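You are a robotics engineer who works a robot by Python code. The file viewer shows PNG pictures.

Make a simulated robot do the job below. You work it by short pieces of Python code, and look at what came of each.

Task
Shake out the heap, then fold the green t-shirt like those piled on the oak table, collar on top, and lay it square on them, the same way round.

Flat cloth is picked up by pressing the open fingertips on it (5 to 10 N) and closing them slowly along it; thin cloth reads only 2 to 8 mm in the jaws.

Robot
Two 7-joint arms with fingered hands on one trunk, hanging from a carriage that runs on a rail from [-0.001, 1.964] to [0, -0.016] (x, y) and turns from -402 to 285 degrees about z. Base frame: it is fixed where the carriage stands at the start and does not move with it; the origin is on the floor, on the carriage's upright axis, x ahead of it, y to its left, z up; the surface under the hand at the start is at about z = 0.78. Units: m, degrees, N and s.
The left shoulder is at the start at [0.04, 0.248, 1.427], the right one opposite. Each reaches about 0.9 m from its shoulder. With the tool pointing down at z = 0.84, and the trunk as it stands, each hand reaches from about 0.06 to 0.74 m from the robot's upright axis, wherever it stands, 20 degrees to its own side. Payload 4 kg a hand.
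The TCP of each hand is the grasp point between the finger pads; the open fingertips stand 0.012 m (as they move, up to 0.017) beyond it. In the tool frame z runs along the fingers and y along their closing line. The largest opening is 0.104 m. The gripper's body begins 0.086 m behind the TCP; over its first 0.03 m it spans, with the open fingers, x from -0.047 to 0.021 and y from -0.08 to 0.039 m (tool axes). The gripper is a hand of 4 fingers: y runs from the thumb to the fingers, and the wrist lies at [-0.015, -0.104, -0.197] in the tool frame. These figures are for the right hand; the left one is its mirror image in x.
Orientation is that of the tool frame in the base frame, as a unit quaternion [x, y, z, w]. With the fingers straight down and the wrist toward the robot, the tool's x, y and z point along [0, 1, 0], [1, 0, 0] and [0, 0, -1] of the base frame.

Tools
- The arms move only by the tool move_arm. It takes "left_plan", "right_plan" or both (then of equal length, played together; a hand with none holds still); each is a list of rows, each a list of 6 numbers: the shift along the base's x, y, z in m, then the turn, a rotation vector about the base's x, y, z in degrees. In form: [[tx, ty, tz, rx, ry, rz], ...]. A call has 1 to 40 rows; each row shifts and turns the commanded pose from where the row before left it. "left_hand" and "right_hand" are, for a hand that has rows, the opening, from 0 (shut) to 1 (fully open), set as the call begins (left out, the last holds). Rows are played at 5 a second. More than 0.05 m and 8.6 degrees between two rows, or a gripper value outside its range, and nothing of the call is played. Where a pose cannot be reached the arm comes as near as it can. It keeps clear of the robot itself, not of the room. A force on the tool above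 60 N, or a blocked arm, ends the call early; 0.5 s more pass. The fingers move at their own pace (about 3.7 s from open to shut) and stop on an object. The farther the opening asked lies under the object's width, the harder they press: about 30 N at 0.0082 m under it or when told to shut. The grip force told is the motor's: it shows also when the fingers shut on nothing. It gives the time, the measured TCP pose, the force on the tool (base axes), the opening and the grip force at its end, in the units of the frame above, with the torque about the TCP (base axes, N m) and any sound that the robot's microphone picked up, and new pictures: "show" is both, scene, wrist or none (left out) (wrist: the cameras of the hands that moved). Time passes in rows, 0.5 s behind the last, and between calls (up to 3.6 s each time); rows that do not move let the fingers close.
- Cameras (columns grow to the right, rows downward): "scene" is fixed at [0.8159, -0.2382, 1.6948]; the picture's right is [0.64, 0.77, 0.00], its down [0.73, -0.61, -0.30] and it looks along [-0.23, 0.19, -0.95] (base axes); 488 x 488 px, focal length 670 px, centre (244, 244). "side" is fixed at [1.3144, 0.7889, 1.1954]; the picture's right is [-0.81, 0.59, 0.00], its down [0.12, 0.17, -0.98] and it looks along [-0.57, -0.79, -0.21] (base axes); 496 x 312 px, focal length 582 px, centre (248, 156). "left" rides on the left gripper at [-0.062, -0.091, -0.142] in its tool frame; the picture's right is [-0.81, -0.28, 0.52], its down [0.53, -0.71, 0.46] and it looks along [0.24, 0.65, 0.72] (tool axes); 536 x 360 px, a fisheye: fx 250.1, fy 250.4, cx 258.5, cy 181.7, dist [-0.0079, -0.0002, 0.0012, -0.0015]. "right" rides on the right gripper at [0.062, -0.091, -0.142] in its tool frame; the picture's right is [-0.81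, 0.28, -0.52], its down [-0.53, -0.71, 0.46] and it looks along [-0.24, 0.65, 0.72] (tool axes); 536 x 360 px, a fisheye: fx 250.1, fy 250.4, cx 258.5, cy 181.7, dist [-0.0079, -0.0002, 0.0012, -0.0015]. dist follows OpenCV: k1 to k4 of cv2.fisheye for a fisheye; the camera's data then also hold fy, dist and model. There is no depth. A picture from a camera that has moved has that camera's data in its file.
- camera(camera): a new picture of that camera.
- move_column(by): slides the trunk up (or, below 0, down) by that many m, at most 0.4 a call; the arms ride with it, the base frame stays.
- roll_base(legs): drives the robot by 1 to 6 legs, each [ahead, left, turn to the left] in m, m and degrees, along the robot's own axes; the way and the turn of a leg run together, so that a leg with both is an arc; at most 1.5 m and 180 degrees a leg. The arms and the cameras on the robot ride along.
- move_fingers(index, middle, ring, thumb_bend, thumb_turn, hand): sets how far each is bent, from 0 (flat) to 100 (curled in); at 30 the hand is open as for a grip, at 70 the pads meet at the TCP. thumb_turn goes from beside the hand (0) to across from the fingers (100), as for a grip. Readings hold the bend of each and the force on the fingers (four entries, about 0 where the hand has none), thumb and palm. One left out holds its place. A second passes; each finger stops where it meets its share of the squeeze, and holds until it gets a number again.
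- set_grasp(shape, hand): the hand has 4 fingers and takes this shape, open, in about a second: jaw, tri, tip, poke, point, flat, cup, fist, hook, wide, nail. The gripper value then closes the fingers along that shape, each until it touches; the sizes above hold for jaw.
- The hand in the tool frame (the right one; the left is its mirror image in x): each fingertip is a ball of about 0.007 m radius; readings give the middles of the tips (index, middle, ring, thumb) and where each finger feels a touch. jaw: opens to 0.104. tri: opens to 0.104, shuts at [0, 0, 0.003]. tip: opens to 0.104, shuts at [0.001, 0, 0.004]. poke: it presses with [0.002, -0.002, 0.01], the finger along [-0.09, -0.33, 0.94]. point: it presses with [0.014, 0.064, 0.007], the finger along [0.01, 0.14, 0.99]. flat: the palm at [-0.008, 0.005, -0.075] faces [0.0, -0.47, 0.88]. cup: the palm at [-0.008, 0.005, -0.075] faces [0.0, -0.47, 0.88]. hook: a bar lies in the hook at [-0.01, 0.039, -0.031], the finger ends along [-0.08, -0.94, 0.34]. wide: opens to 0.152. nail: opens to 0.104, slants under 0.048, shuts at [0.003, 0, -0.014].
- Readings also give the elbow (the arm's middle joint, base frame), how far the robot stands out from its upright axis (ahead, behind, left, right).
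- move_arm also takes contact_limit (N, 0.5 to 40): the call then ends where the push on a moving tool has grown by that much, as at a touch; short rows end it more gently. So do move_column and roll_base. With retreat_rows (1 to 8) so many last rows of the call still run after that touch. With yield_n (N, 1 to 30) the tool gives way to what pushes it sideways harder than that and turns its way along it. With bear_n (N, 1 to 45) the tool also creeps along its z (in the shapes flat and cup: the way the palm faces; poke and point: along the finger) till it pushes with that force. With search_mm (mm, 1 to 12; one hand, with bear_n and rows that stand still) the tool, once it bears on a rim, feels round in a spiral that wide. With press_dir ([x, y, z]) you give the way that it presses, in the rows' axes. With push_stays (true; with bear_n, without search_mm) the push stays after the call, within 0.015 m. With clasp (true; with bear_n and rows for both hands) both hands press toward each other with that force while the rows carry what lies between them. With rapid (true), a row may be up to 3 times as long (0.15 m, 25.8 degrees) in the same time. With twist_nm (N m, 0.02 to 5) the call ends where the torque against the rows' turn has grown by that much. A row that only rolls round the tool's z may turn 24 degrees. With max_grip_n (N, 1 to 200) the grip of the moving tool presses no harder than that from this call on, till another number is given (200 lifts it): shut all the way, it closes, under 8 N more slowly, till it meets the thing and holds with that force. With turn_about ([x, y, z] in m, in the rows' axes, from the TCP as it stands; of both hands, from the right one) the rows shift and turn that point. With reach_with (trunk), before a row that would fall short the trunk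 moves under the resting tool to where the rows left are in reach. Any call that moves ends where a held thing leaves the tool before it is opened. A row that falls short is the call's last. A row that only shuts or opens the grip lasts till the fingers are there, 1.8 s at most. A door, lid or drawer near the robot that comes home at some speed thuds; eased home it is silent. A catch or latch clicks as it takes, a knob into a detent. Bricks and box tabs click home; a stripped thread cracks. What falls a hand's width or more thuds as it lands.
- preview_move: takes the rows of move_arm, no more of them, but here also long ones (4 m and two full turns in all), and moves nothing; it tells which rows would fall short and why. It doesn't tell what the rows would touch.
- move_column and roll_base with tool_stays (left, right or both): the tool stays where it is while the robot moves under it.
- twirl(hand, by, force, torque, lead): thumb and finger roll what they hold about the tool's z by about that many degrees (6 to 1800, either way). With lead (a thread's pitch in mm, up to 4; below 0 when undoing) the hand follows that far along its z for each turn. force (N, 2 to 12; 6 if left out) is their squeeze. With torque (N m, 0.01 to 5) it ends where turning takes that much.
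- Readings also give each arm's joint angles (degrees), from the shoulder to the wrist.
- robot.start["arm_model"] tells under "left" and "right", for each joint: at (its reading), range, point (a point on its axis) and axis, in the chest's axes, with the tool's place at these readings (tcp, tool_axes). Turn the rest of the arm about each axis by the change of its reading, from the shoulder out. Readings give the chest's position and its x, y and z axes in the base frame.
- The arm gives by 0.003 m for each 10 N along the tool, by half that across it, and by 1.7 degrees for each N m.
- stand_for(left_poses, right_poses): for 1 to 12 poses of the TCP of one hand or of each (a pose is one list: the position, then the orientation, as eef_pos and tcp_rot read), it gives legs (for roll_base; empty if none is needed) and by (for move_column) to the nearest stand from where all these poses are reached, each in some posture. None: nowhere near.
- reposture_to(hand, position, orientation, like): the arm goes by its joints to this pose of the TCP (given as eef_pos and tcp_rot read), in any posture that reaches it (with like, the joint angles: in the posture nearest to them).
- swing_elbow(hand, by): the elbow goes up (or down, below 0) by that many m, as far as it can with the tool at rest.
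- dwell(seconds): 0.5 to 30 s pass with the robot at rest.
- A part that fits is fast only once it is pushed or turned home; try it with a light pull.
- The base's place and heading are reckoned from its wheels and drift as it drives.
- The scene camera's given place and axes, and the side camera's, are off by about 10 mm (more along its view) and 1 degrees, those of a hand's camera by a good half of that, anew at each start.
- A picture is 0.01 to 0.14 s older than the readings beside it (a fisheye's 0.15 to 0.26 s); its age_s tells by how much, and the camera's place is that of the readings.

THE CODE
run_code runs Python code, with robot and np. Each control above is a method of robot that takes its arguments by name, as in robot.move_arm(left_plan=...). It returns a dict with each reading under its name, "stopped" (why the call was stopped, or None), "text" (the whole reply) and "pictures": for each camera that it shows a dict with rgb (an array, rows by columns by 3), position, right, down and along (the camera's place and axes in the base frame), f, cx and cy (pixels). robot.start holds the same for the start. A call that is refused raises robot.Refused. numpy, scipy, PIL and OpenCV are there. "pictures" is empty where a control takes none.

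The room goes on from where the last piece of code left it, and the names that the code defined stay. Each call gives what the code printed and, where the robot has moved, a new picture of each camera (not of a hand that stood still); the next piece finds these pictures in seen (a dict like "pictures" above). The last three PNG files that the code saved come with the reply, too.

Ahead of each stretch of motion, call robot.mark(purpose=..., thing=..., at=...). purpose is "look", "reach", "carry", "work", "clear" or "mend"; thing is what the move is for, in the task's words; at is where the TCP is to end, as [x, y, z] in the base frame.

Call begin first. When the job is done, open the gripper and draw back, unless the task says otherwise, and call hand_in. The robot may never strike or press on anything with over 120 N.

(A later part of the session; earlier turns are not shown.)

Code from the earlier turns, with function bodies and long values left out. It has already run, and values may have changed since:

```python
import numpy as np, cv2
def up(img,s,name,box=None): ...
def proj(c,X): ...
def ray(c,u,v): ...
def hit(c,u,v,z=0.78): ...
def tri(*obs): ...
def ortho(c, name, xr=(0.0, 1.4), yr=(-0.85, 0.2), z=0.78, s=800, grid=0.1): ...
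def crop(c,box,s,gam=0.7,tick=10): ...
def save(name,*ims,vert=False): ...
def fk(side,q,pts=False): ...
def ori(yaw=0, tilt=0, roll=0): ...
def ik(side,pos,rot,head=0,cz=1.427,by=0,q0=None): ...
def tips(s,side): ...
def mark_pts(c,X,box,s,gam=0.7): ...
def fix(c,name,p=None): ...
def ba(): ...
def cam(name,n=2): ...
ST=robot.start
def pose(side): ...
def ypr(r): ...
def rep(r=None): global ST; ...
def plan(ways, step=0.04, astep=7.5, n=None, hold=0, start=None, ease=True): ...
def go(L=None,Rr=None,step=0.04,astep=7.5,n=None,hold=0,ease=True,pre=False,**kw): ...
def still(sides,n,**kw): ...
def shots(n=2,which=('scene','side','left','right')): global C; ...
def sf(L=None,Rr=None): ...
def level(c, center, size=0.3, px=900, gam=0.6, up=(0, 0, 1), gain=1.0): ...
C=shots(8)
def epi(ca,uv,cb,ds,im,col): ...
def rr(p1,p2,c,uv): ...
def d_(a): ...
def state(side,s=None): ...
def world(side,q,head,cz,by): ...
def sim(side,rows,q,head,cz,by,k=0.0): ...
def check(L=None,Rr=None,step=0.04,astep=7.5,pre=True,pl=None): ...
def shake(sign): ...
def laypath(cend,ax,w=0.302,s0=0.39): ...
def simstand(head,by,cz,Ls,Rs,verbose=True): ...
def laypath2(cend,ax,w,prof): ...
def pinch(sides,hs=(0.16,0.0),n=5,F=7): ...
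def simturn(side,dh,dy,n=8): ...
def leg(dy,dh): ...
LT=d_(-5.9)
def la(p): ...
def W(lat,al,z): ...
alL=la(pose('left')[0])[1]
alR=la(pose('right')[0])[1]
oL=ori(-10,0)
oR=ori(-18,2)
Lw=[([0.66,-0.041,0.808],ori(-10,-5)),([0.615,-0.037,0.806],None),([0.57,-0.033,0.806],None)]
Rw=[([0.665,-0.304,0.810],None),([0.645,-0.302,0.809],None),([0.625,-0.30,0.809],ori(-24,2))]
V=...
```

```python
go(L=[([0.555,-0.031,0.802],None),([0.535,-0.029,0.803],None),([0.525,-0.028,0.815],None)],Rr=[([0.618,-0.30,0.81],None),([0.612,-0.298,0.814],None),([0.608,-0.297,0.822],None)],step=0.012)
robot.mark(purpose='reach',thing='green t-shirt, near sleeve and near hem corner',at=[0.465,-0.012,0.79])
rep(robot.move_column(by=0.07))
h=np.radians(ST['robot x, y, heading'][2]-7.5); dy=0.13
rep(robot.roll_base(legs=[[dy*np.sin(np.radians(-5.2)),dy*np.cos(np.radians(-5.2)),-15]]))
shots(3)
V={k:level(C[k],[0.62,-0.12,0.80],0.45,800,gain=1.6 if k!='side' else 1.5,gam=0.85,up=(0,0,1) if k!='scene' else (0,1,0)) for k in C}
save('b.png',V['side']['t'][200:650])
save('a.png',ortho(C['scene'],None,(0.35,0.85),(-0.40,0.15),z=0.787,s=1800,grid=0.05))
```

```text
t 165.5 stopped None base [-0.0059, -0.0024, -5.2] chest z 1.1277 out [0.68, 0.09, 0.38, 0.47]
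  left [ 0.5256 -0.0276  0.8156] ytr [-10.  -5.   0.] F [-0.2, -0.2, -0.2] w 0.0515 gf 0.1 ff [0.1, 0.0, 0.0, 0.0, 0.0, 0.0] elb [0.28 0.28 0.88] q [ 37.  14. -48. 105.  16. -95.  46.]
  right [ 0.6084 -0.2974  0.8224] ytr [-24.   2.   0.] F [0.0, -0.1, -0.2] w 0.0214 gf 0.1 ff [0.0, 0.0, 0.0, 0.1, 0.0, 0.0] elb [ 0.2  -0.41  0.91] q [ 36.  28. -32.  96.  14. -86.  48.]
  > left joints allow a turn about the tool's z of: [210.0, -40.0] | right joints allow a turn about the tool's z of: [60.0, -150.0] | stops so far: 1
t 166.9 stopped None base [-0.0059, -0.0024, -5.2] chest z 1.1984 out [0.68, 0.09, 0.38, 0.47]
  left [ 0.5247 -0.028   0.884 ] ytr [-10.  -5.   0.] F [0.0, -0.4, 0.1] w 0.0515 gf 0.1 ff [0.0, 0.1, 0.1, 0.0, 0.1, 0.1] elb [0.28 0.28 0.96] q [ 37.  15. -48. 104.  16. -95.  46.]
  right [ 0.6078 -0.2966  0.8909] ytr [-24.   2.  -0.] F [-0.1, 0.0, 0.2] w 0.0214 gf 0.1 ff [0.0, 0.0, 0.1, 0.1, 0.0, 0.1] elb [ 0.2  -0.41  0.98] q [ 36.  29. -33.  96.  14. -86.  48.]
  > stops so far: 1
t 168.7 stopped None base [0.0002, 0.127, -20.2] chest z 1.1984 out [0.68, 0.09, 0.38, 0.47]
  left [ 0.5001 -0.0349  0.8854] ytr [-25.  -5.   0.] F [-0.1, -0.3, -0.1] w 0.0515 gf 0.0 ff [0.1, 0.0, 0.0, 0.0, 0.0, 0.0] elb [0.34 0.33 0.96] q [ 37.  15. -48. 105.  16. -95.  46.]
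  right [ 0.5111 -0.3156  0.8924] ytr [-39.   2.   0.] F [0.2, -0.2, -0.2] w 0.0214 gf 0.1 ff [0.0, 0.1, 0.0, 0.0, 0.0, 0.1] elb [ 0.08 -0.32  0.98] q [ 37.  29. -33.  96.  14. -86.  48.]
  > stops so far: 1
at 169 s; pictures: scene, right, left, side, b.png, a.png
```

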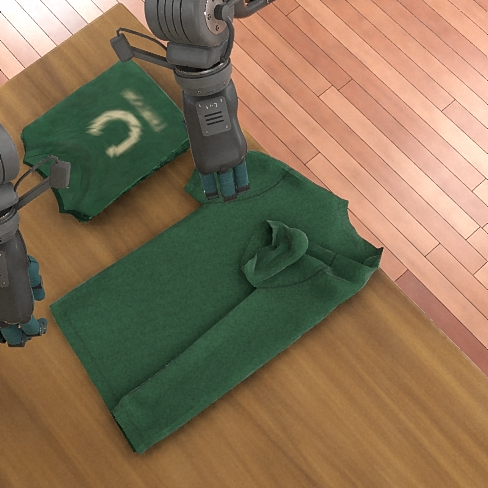

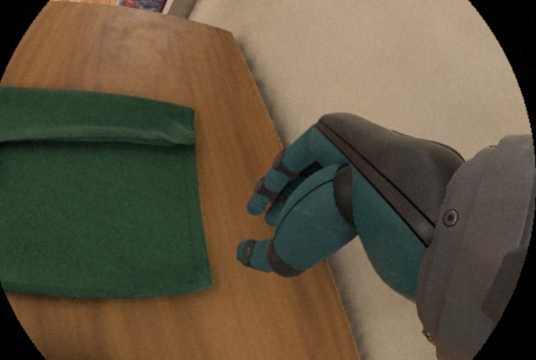

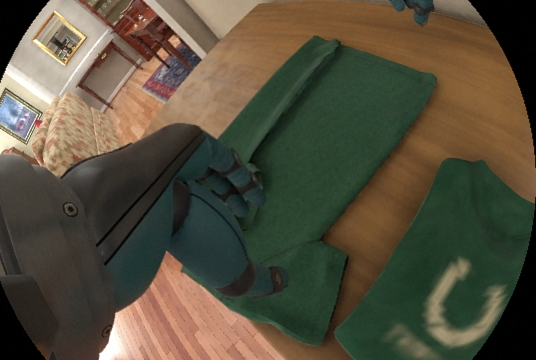

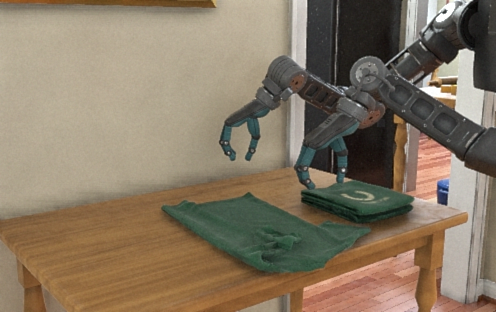

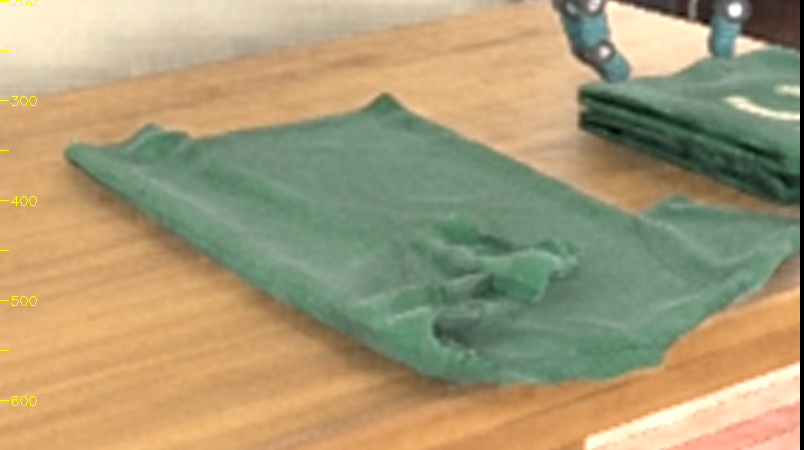

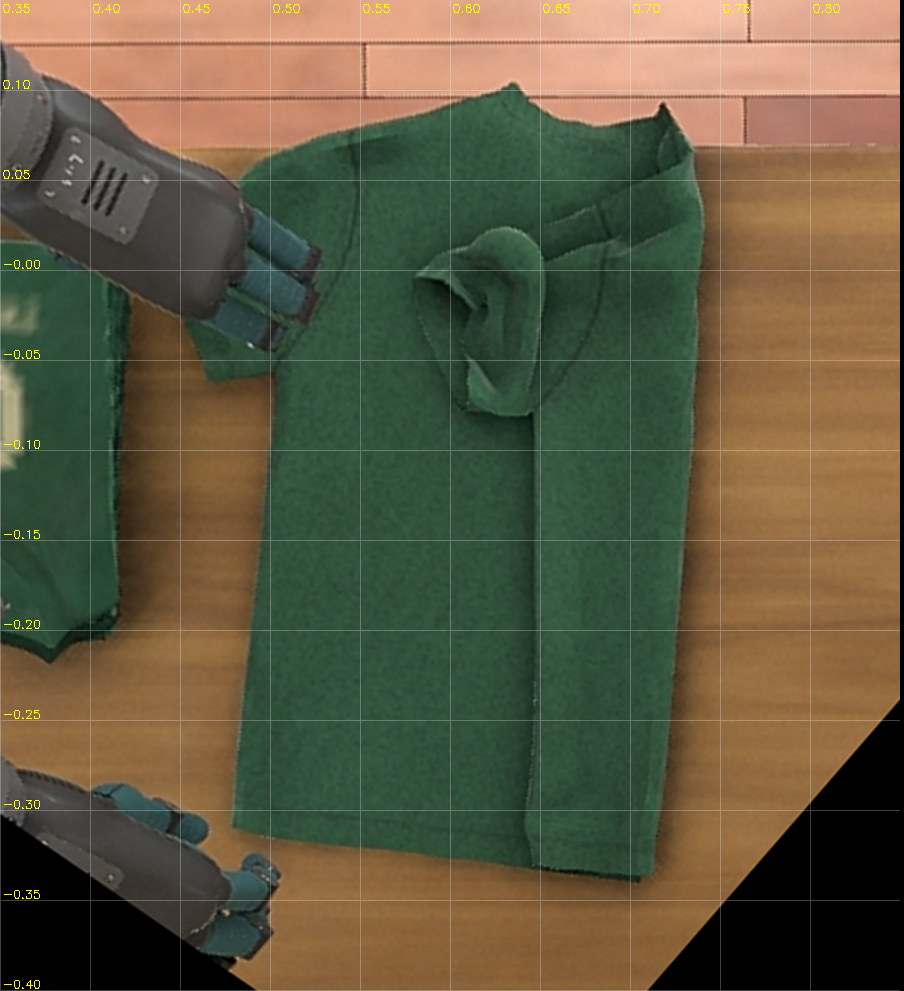

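```python
oL=ori(-66,0); oR=ori(-6,0)
Lw=[([0.468,-0.015,0.86],ori(-58,-1)),([0.461,-0.0115,0.83],oL),([0.461,-0.0115,0.803],oL)]
Rw=[([0.50,-0.293,0.86],ori(-12,0)),([0.4975,-0.289,0.83],oR),([0.4975,-0.289,0.806],oR)]
check(Lw,Rw,0.025)
go(L=Lw,Rr=Rw,step=0.022,left_hand=0.33,right_hand=0.19)
print(tips(ST,'left'),tips(ST,'right'))
shots(3)
a=level(C['left'],pose('left')[0],0.16,700,gain=1.8,gam=0.85); b=level(C['right'],pose('right')[0],0.13,700,gain=1.8,gam=0.85)
save('a.png',a['t'],b['t'])
save('b.png',mark_pts(C['side'],np.r_[tips(ST,'left'),tips(ST,'right')],(225,165,385,255),8))
```

```text
left rows 8 elbow min y 0.338 min z 0.949 | wrist min y 0.023 min z 1.000 | err 0.000 end q [ 29.  29. -51. 108.  35. -66.   9.] elbow [0.32 0.42 0.95]
right rows 8 elbow min y -0.339 min z 0.971 | wrist min y -0.294 min z 1.004 | err 0.000 end q [ 30.  34. -35.  92.  34. -63.  18.] elbow [ 0.04 -0.33  0.97]
every row is in reach
t 170.9 stopped None base [0.0002, 0.1274, -20.2] chest z 1.1984 out [0.67, 0.09, 0.46, 0.5]
  left [ 0.4605 -0.0105  0.803 ] ytr [-66.  -0.   0.] F [-0.3, 0.0, 0.1] w 0.0357 gf 0.0 ff [0.0, 0.1, 0.1, 0.0, 0.1, 0.1] elb [0.32 0.42 0.95] q [ 28.  29. -50. 108.  35. -66.   9.]
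  right [ 0.4972 -0.2892  0.8056] ytr [-6. -0. -0.] F [0.3, -0.2, -0.2] w 0.0198 gf 0.1 ff [0.0, 0.0, 0.1, 0.1, 0.0, 0.1] elb [ 0.04 -0.33  0.97] q [ 30.  34. -35.  92.  33. -64.  17.]
  > left joints allow a turn about the tool's z of: [190.0, -100.0] | right joints allow a turn about the tool's z of: [150.0, -110.0] | stops so far: 1
[[ 0.4648 -0.0344  0.7988]
 [ 0.4802 -0.0276  0.7989]
 [ 0.4951 -0.0223  0.8029]
 [ 0.4499  0.0123  0.7999]] [[ 0.5153 -0.2846  0.8016]
 [ 0.5126 -0.3018  0.8011]
 [ 0.5118 -0.3189  0.8062]
 [ 0.4799 -0.2863  0.8034]]
at 171 s; pictures: scene, right, left, side, a.png, b.png
```

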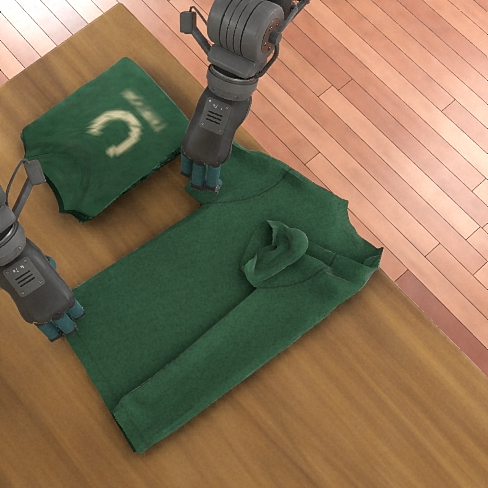

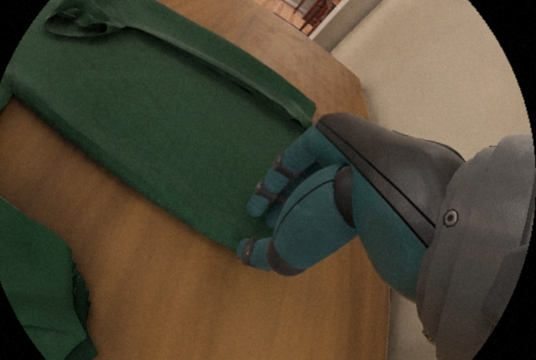

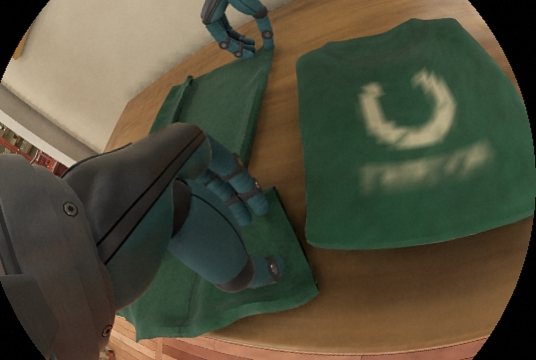

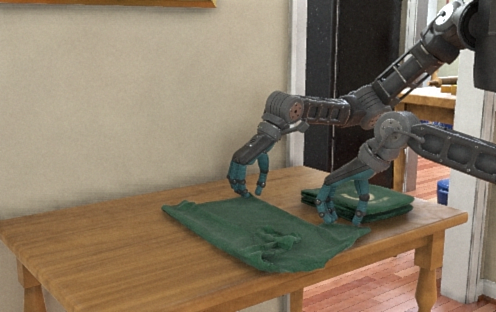

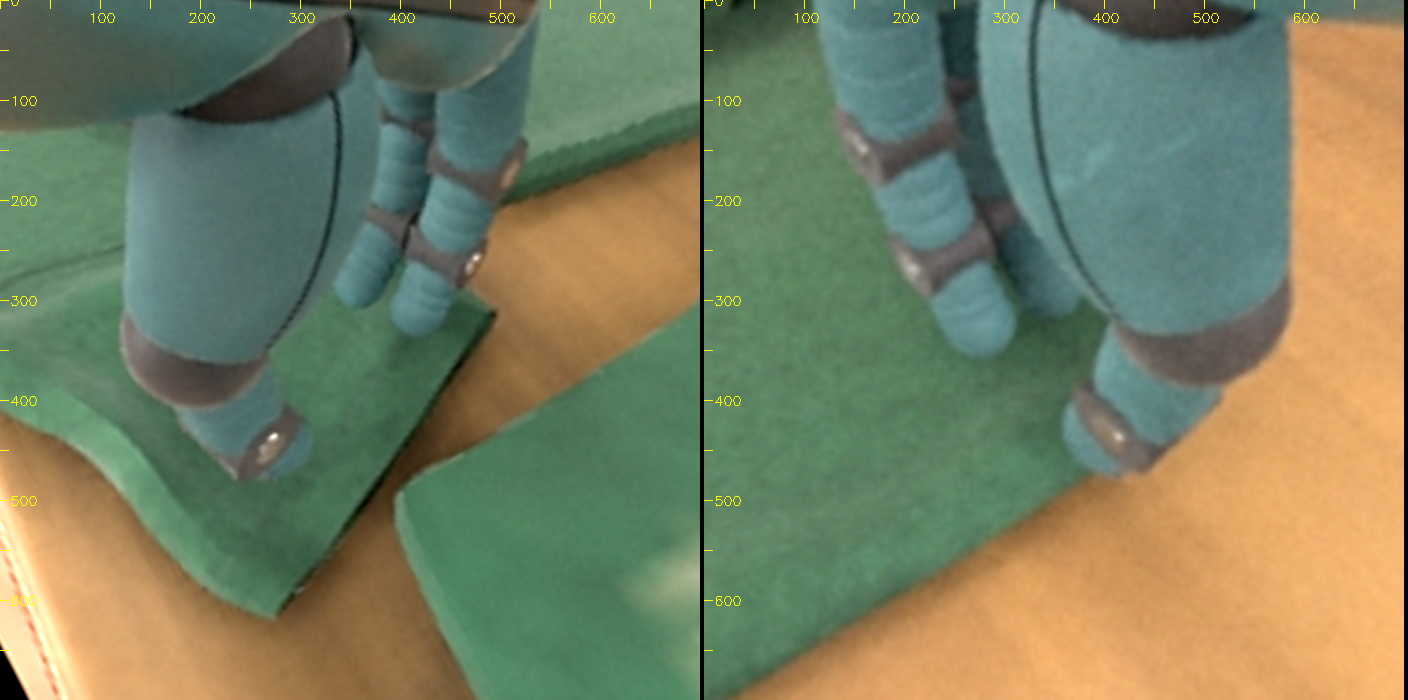

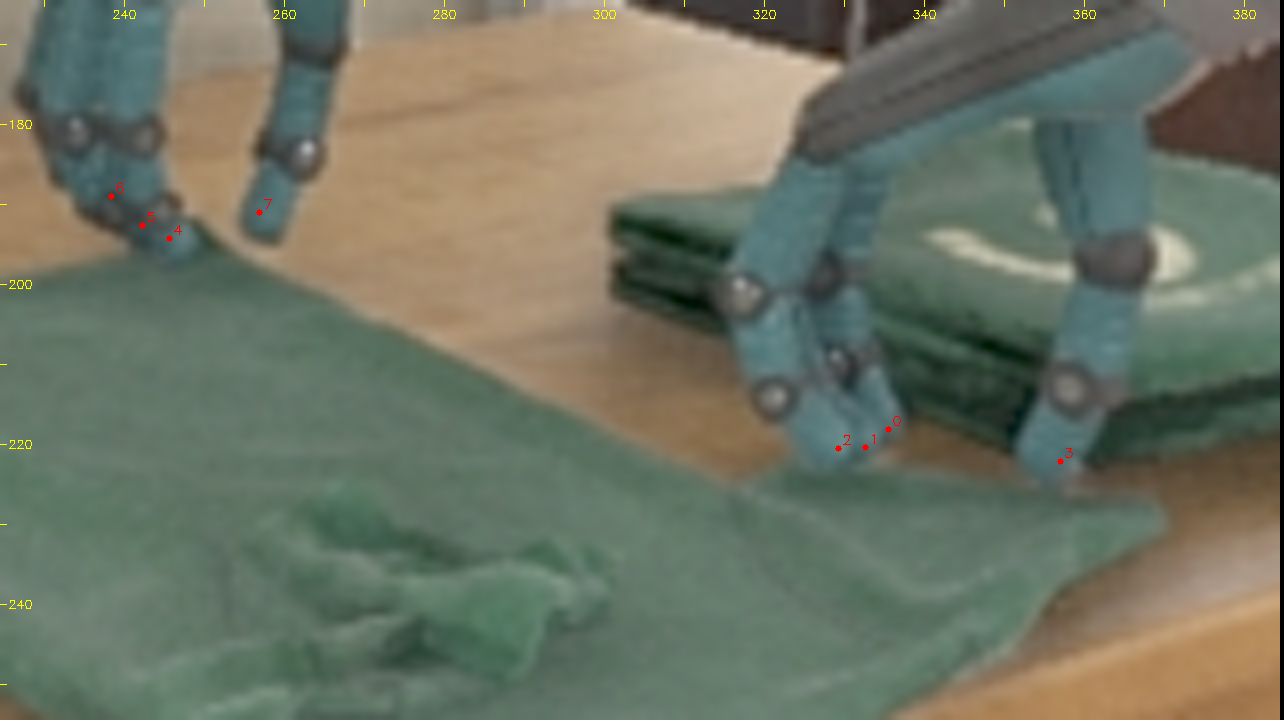

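```python
go(L=[([0.458,-0.012,0.793],None)],Rr=[([0.4965,-0.289,0.797],None)],step=0.006)
still(['left','right'],5,bear_n=6.5)
print(tips(ST,'left'),tips(ST,'right'))
rep(robot.move_arm(left_plan=[[0.]*6]*10,right_plan=[[0.0028,-0.0003,0,0,0,0]]*4+[[0.]*6]*6,bear_n=6.5,left_hand=0.0,right_hand=0.0))
print(ST['left_fingertips'],ST['right_fingertips'])
shots(3)
a=level(C['left'],pose('left')[0],0.16,700,gain=1.8,gam=0.85); b=level(C['right'],pose('right')[0],0.13,700,gain=1.8,gam=0.85)
save('a.png',a['t'],b['t'])
```

```text
t 171.5 stopped None base [0.0002, 0.1274, -20.2] chest z 1.1984 out [0.67, 0.09, 0.46, 0.5]
  left [ 0.4584 -0.0127  0.7934] ytr [-66.  -0.   0.] F [-0.4, 0.0, 0.4] w 0.0357 gf 0.2 ff [0.0, 0.1, 0.1, 0.1, 0.0, 0.0] elb [0.32 0.42 0.94] q [ 28.  28. -51. 107.  34. -65.   9.]
  right [ 0.4971 -0.2884  0.7978] ytr [-6. -0.  0.] F [-0.1, -0.1, 1.0] w 0.0198 gf 0.0 ff [0.0, 0.0, 0.0, 0.1, 0.1, 0.1] elb [ 0.04 -0.33  0.97] q [ 29.  34. -35.  92.  33. -63.  17.]
  > left joints allow a turn about the tool's z of: [190.0, -100.0] | right joints allow a turn about the tool's z of: [150.0, -110.0] | stops so far: 1
t 173.0 stopped None base [0.0002, 0.1274, -20.2] chest z 1.1984 out [0.67, 0.09, 0.46, 0.5]
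  left [ 0.459  -0.0134  0.7917] ytr [-66.   0.   0.] F [-0.4, 1.3, 8.1] w 0.0322 gf 0.1 ff [0.0, 0.1, 0.0, 0.0, 0.0, 0.0] elb [0.32 0.42 0.94] q [ 28.  28. -51. 107.  34. -64.   9.]
  right [ 0.4984 -0.2885  0.7968] ytr [-6.  0. -0.] F [-1.6, 0.9, 7.6] w 0.0201 gf 0.2 ff [0.0, 0.1, 0.0, 0.1, 0.1, 0.1] elb [ 0.04 -0.33  0.97] q [ 29.  34. -35.  92.  33. -62.  17.]
  > left joints allow a turn about the tool's z of: [190.0, -110.0] | right joints allow a turn about the tool's z of: [150.0, -110.0] | stops so far: 1
[[ 0.4633 -0.0373  0.7876]
 [ 0.479  -0.0321  0.7878]
 [ 0.4936 -0.0252  0.7918]
 [ 0.4484  0.0093  0.7884]] [[ 0.5137 -0.2847  0.7924]
 [ 0.5144 -0.3013  0.7944]
 [ 0.513  -0.3182  0.7976]
 [ 0.4811 -0.2856  0.7945]]
t 175.4 stopped None base [0.0002, 0.1274, -20.2] chest z 1.1984 out [0.67, 0.09, 0.46, 0.49]
  left [ 0.4599 -0.0139  0.7919] ytr [-66.   0.   0.] F [0.5, -0.1, 5.1] w 0.0 gf 30.1 ff [0.1, 0.0, 0.0, 0.0, 0.0, 0.0] elb [0.32 0.42 0.94] q [ 28.  29. -51. 107.  34. -64.   9.]
  right [ 0.509  -0.2909  0.7971] ytr [-6.  0. -0.] F [-1.4, -0.5, 6.4] w 0.0 gf 30.5 ff [0.0, 0.0, 0.0, 0.1, 0.1, 0.0] elb [ 0.05 -0.32  0.97] q [ 31.  32. -35.  89.  33. -62.  16.]
  > left joints allow a turn about the tool's z of: [190.0, -110.0] | right joints allow a turn about the tool's z of: [140.0, -100.0] | stops so far: 1
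[[-0.0061, 0.0057, 0.0051], [0.0121, 0.0034, 0.0035], [0.0286, 0.0, 0.0013], [-0.0001, -0.0072, 0.0027]] [[0.0066, 0.002, 0.0039], [-0.0071, 0.0031, 0.0033], [-0.028, -0.0005, 0.0004], [0.0017, -0.0065, 0.0034]]
at 175 s; pictures: scene, right, left, side, a.png
```

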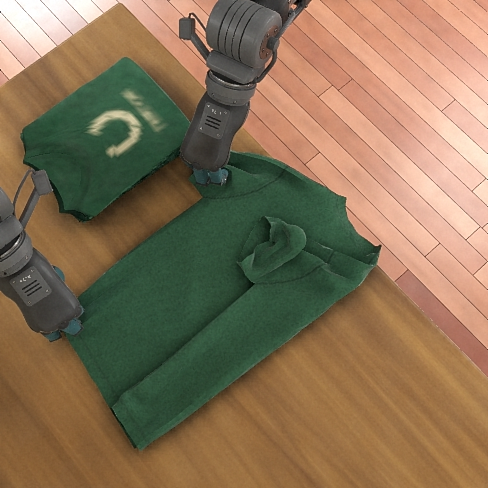

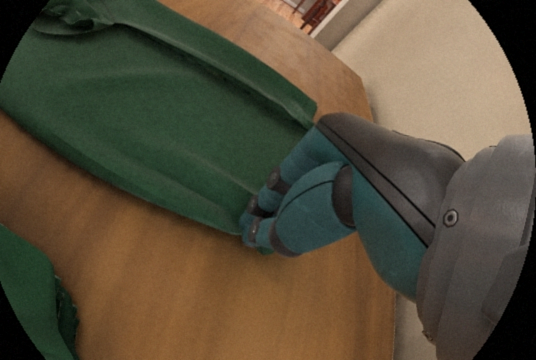

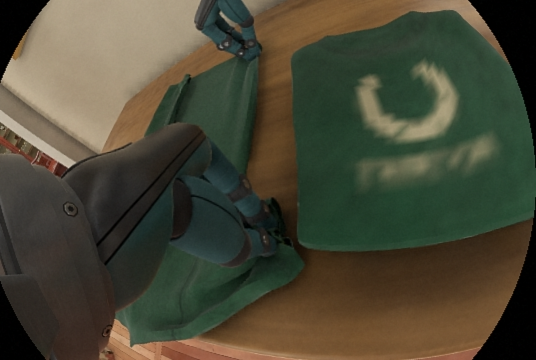

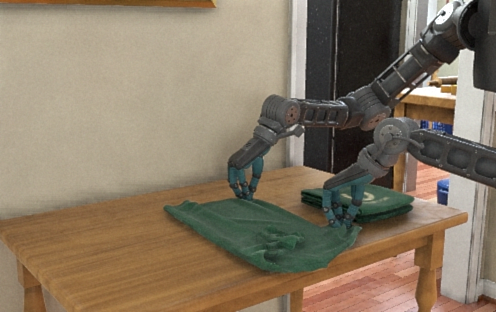

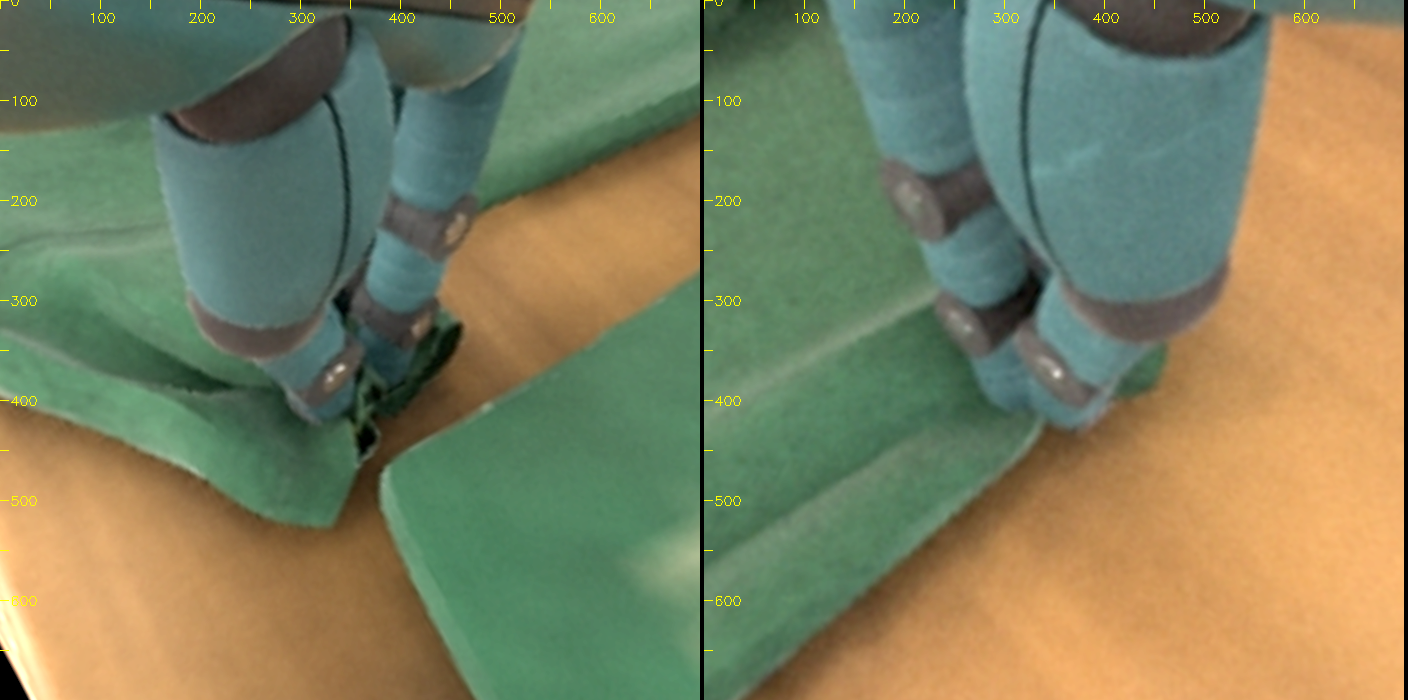

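```python
lL,alL=la(pose('left')[0]); lR,alR=la(pose('right')[0]); print(lL,alL,lR,alR)
robot.mark(purpose='work',thing='green t-shirt, fold the near side in',at=list(W(-0.012,alL,0.82)))
Lw=[(W(-0.192,alL,0.835),ori(-66,0,3)),(W(-0.155,alL,0.872),ori(-66,0,0)),(W(-0.10,alL,0.89),ori(-66,0,-10))]
Rw=[(W(-0.124,alR,0.812),ori(-6,-2)),(W(-0.112,alR,0.826),ori(-6,-5)),(W(-0.092,alR,0.833),ori(-6,-9))]
check(Lw,Rw,0.016)
go(L=Lw,Rr=Rw,step=0.016)
shots(2)
V={k:level(C[k],[0.62,-0.12,0.80],0.45,800,gain=1.6 if k!='side' else 1.5,gam=0.85,up=(0,0,1) if k!='scene' else (0,1,0)) for k in C}
save('b.png',V['side']['t'],V['scene']['t'])
```

```text
-0.20540470093250643 0.21613081417240718 -0.12809125992198578 -0.05435475261279626
left rows 11 elbow min y 0.372 min z 0.946 | wrist min y 0.083 min z 0.997 | err 0.000 end q [ 43.  23. -41.  89.  57. -72.  -3.] elbow [0.37 0.37 0.99]
right rows 11 elbow min y -0.327 min z 0.969 | wrist min y -0.302 min z 0.997 | err 0.000 end q [ 44.  26. -37.  75.  38. -73.  11.] elbow [ 0.12 -0.31  1.  ]
every row is in reach
t 178.0 stopped None base [0.0002, 0.1274, -20.2] chest z 1.1984 out [0.71, 0.09, 0.44, 0.45]
  left [ 0.5639 -0.0232  0.8866] ytr [-66.  -0. -10.] F [-0.1, -0.8, 0.0] w 0.0 gf 29.9 ff [0.0, 0.1, 0.0, 0.1, 0.0, 0.0] elb [0.37 0.37 0.99] q [ 43.  23. -41.  89.  57. -72.  -3.]
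  right [ 0.5438 -0.2937  0.8298] ytr [-6. -9.  0.] F [-0.1, 0.3, -0.3] w 0.0 gf 30.5 ff [0.0, 0.0, 0.1, 0.0, 0.1, 0.0] elb [ 0.12 -0.31  1.  ] q [ 44.  25. -37.  75.  38. -73.  11.]
  > left joints allow a turn about the tool's z of: [90.0, -100.0] | right joints allow a turn about the tool's z of: [100.0, -70.0] | stops so far: 1
at 178 s; pictures: scene, right, left, side, b.png
```

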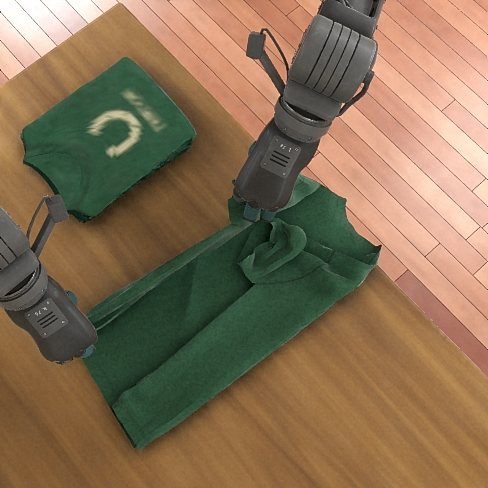

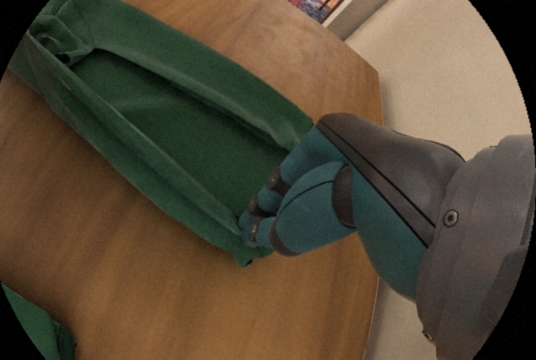

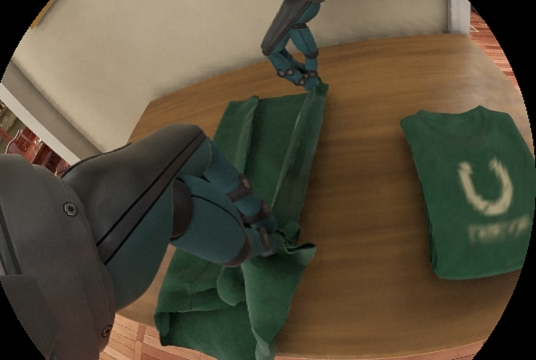

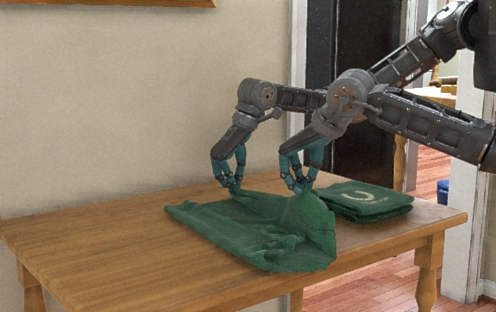

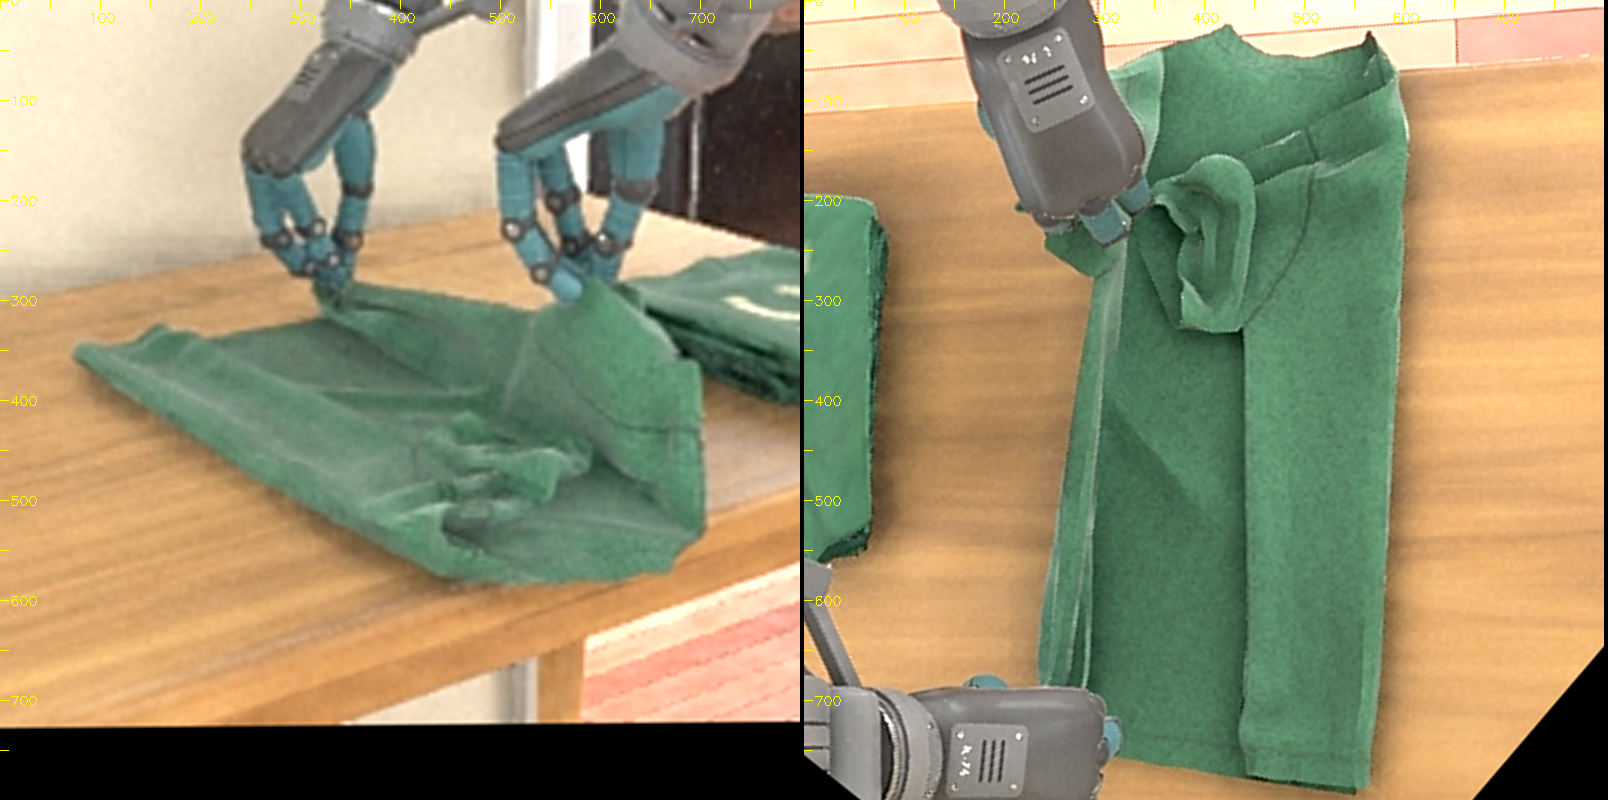

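```python
Lw=[(W(-0.06,alL,0.878),ori(-66,0,-18)),(W(-0.028,alL,0.852),ori(-66,0,-26)),(W(-0.012,alL,0.824),ori(-66,0,-30))]
Rw=[(W(-0.077,alR,0.831),ori(-6,-13)),(W(-0.066,alR,0.824),ori(-6,-17)),(W(-0.060,alR,0.815),ori(-6,-20))]
check(Lw,Rw,0.015)
go(L=Lw,Rr=Rw,step=0.014)
shots(2)
V={k:level(C[k],[0.62,-0.12,0.80],0.45,800,gain=1.6 if k!='side' else 1.5,gam=0.85,up=(0,0,1) if k!='scene' else (0,1,0)) for k in C}
save('b.png',V['side']['t'][200:650])
save('a.png',ortho(C['scene'],None,(0.45,0.85),(-0.40,0.15),z=0.79,s=1800,grid=0.05))
```

```text
left rows 9 elbow min y 0.265 min z 0.992 | wrist min y 0.093 min z 0.987 | err 0.000 end q [ 59.   7. -33.  29.  77. -71. -36.] elbow [0.4  0.27 1.05]
right rows 9 elbow min y -0.310 min z 1.001 | wrist min y -0.309 min z 1.037 | err 0.000 end q [ 57.  14. -40.  47.  39. -75.   3.] elbow [ 0.2  -0.27  1.04]
every row is in reach
t 181.0 stopped None base [0.0002, 0.1274, -20.2] chest z 1.1983 out [0.76, 0.09, 0.34, 0.38]
  left [ 0.6523 -0.0337  0.8233] ytr [-66.  -0. -30.] F [0.0, -0.7, -0.9] w 0.0 gf 30.1 ff [0.0, 0.0, 0.1, 0.1, 0.0, 0.0] elb [0.4  0.27 1.05] q [ 58.   7. -32.  30.  76. -71. -36.]
  right [ 0.5762 -0.2972  0.8145] ytr [ -6. -20.   0.] F [-0.1, 0.3, 0.3] w 0.0 gf 30.2 ff [0.0, 0.0, 0.0, 0.0, 0.1, 0.0] elb [ 0.19 -0.27  1.04] q [ 57.  14. -40.  47.  39. -76.   3.]
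  > left joints allow a turn about the tool's z of: [0.0, -100.0] | right joints allow a turn about the tool's z of: [60.0, -30.0] | stops so far: 1
at 181 s; pictures: scene, right, left, side, b.png, a.png
```

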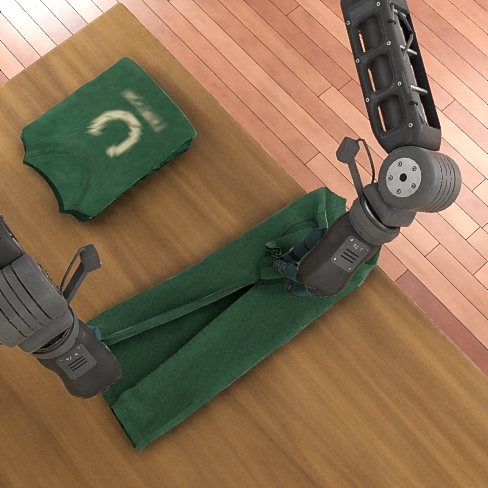

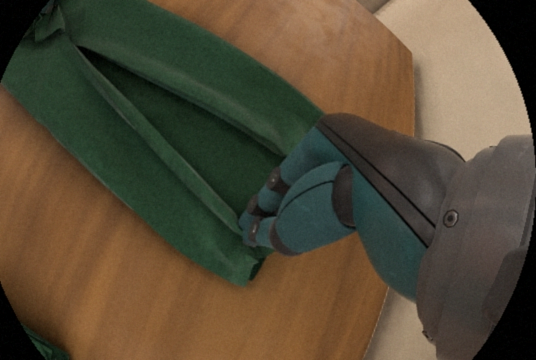

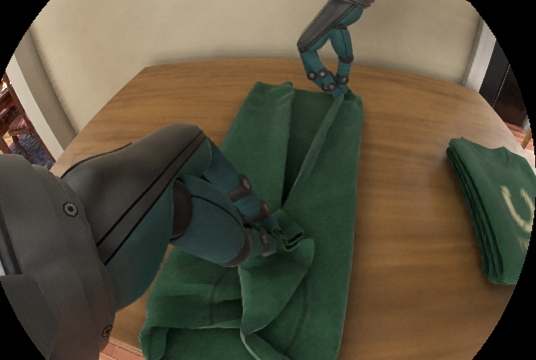

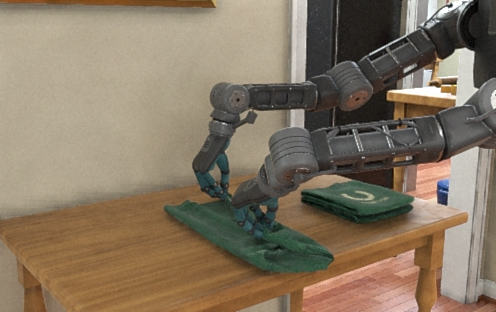

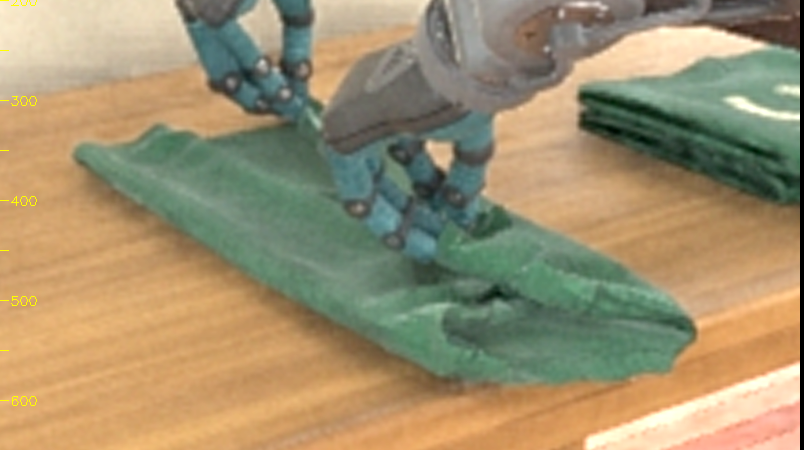

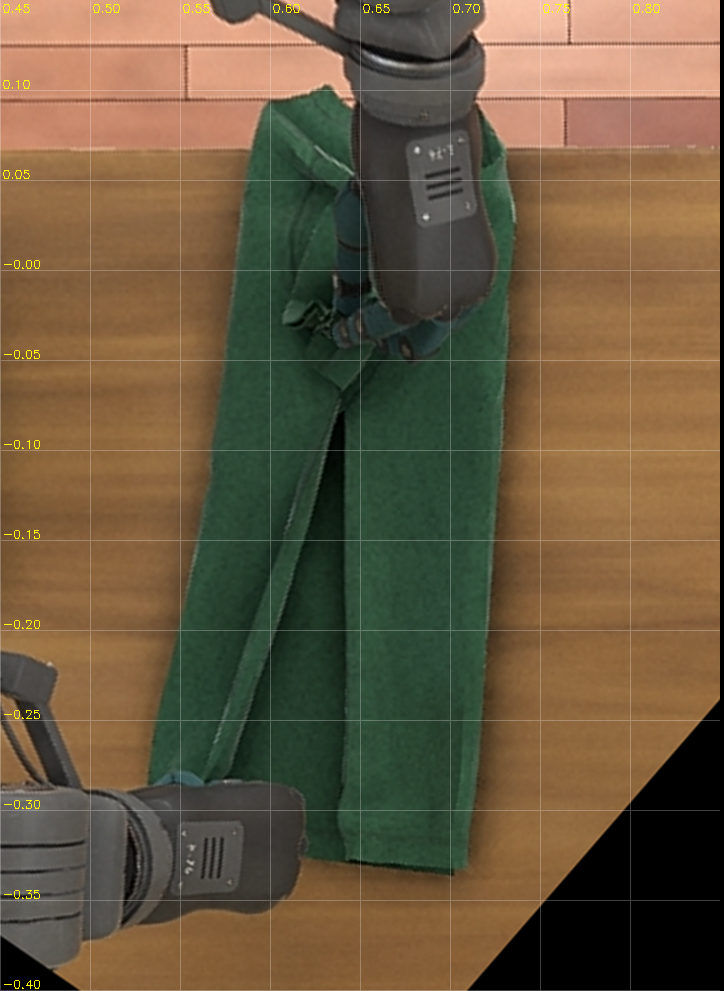

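```python
shots(3)
im=ortho(C['scene'],None,(0.20,0.90),(-0.42,0.18),z=0.79,s=1500,grid=0.05)
save('a.png',im)
save('b.png',C['side']['rgb'])
save('c.png',C['left']['rgb'],C['right']['rgb'])
print(pose('left'),pose('right'))
```

```text
(array([ 0.6523, -0.0337,  0.8233]), Rotation.from_matrix(array([[ 0.7907,  0.4097, -0.455 ],
                            [ 0.3573, -0.9122, -0.2005],
                            [-0.4972, -0.004 , -0.8676]]))) (array([ 0.5762, -0.2972,  0.8145]), Rotation.from_matrix(array([[ 0.1049,  0.9332, -0.3436],
                            [ 0.9945, -0.098 ,  0.0375],
                            [ 0.0014, -0.3457, -0.9384]])))
at 181 s; pictures: a.png, b.png, c.png
```

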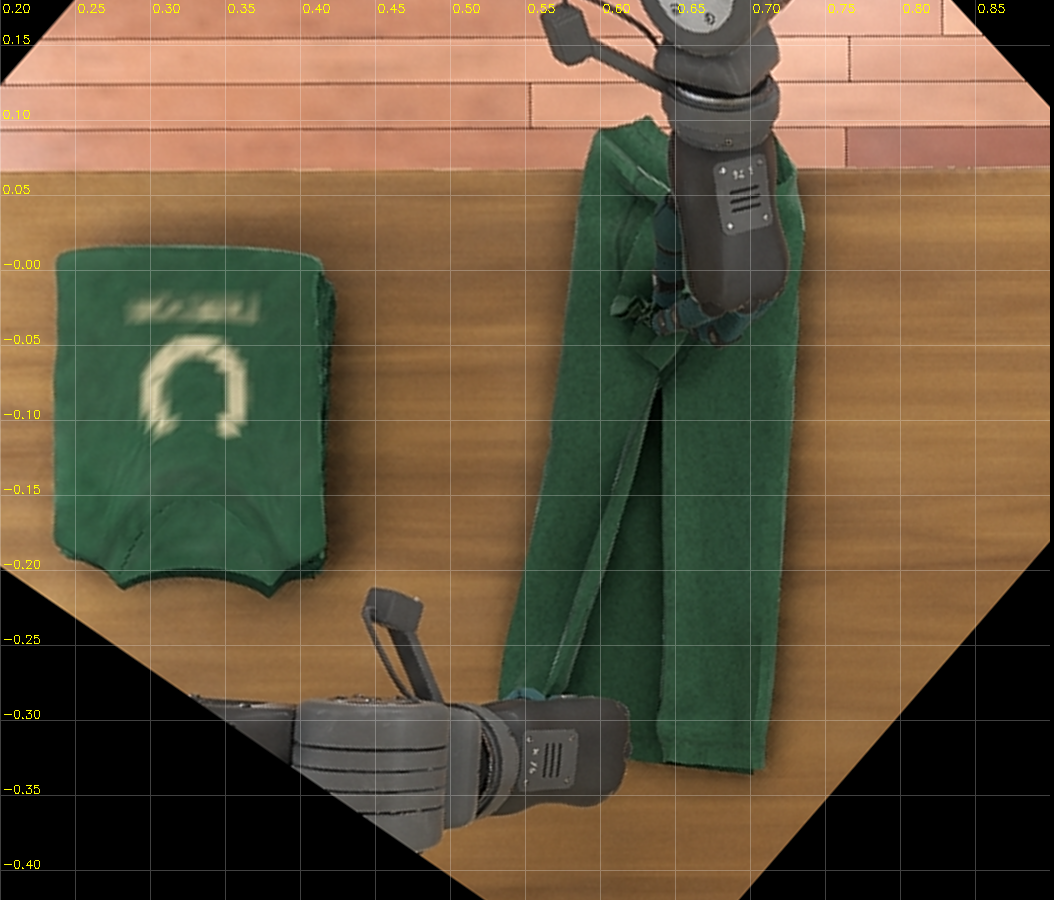

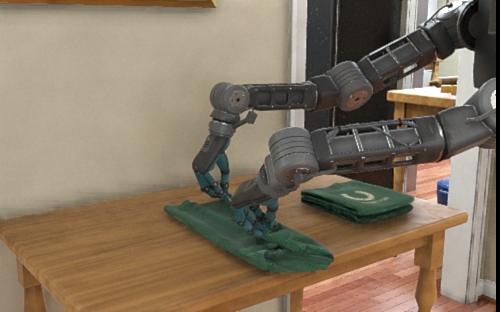

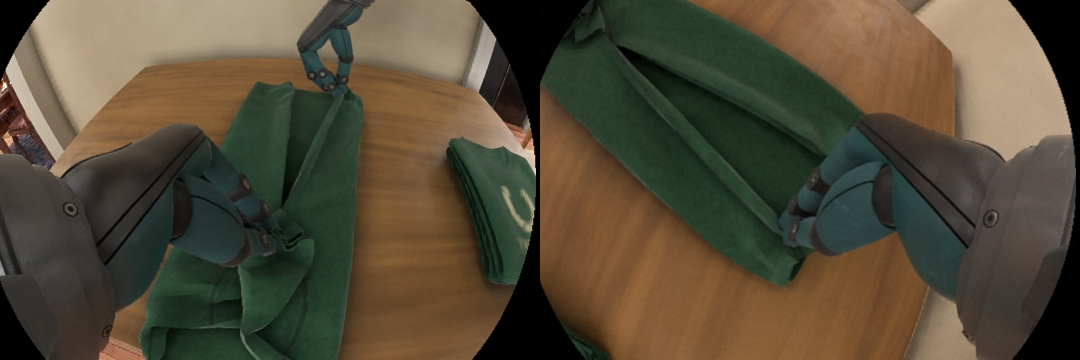

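```python
pL,rL=pose('left'); pR,rR=pose('right')
tL=pL-0.028*LT+np.array([0,0,0.0]); tR=pR+0.014*LT
print(tL,tR)
robot.mark(purpose='work',thing='green t-shirt (near side fold)',at=tL.tolist())
go(L=[(tL,None)],Rr=[(tR,None)],n=4,hold=1)
shots(3)
save('a.png',ortho(C['scene'],None,(0.45,0.85),(-0.40,0.16),z=0.79,s=1800,grid=0.05))
save('c.png',level(C['left'],(0.63,0.0,0.79),0.3,800,gam=0.7)['t'],level(C['right'],(0.58,-0.27,0.79),0.3,800,gam=0.7)['t'])
```

```text
[ 0.6244 -0.0308  0.8233] [ 0.5901 -0.2986  0.8145]
t 182.4 stopped None base [0.0002, 0.1274, -20.2] chest z 1.1983 out [0.77, 0.09, 0.37, 0.36]
  left [ 0.6237 -0.0307  0.8236] ytr [-66.  -0. -30.] F [-0.4, -0.2, 0.2] w 0.0 gf 30.2 ff [0.1, 0.0, 0.0, 0.0, 0.0, 0.0] elb [0.39 0.3  1.01] q [ 50.  12. -33.  48.  75. -72. -27.]
  right [ 0.5906 -0.2984  0.8148] ytr [ -6. -20.   0.] F [-0.1, -0.2, -0.1] w 0.0 gf 30.1 ff [0.0, 0.1, 0.0, 0.0, 0.0, 0.0] elb [ 0.21 -0.26  1.06] q [ 60.  10. -40.  39.  39. -73.   0.]
  > left joints allow a turn about the tool's z of: [20.0, -110.0] | right joints allow a turn about the tool's z of: [50.0, -20.0] | stops so far: 1
at 182 s; pictures: scene, right, left, side, a.png, c.png
```

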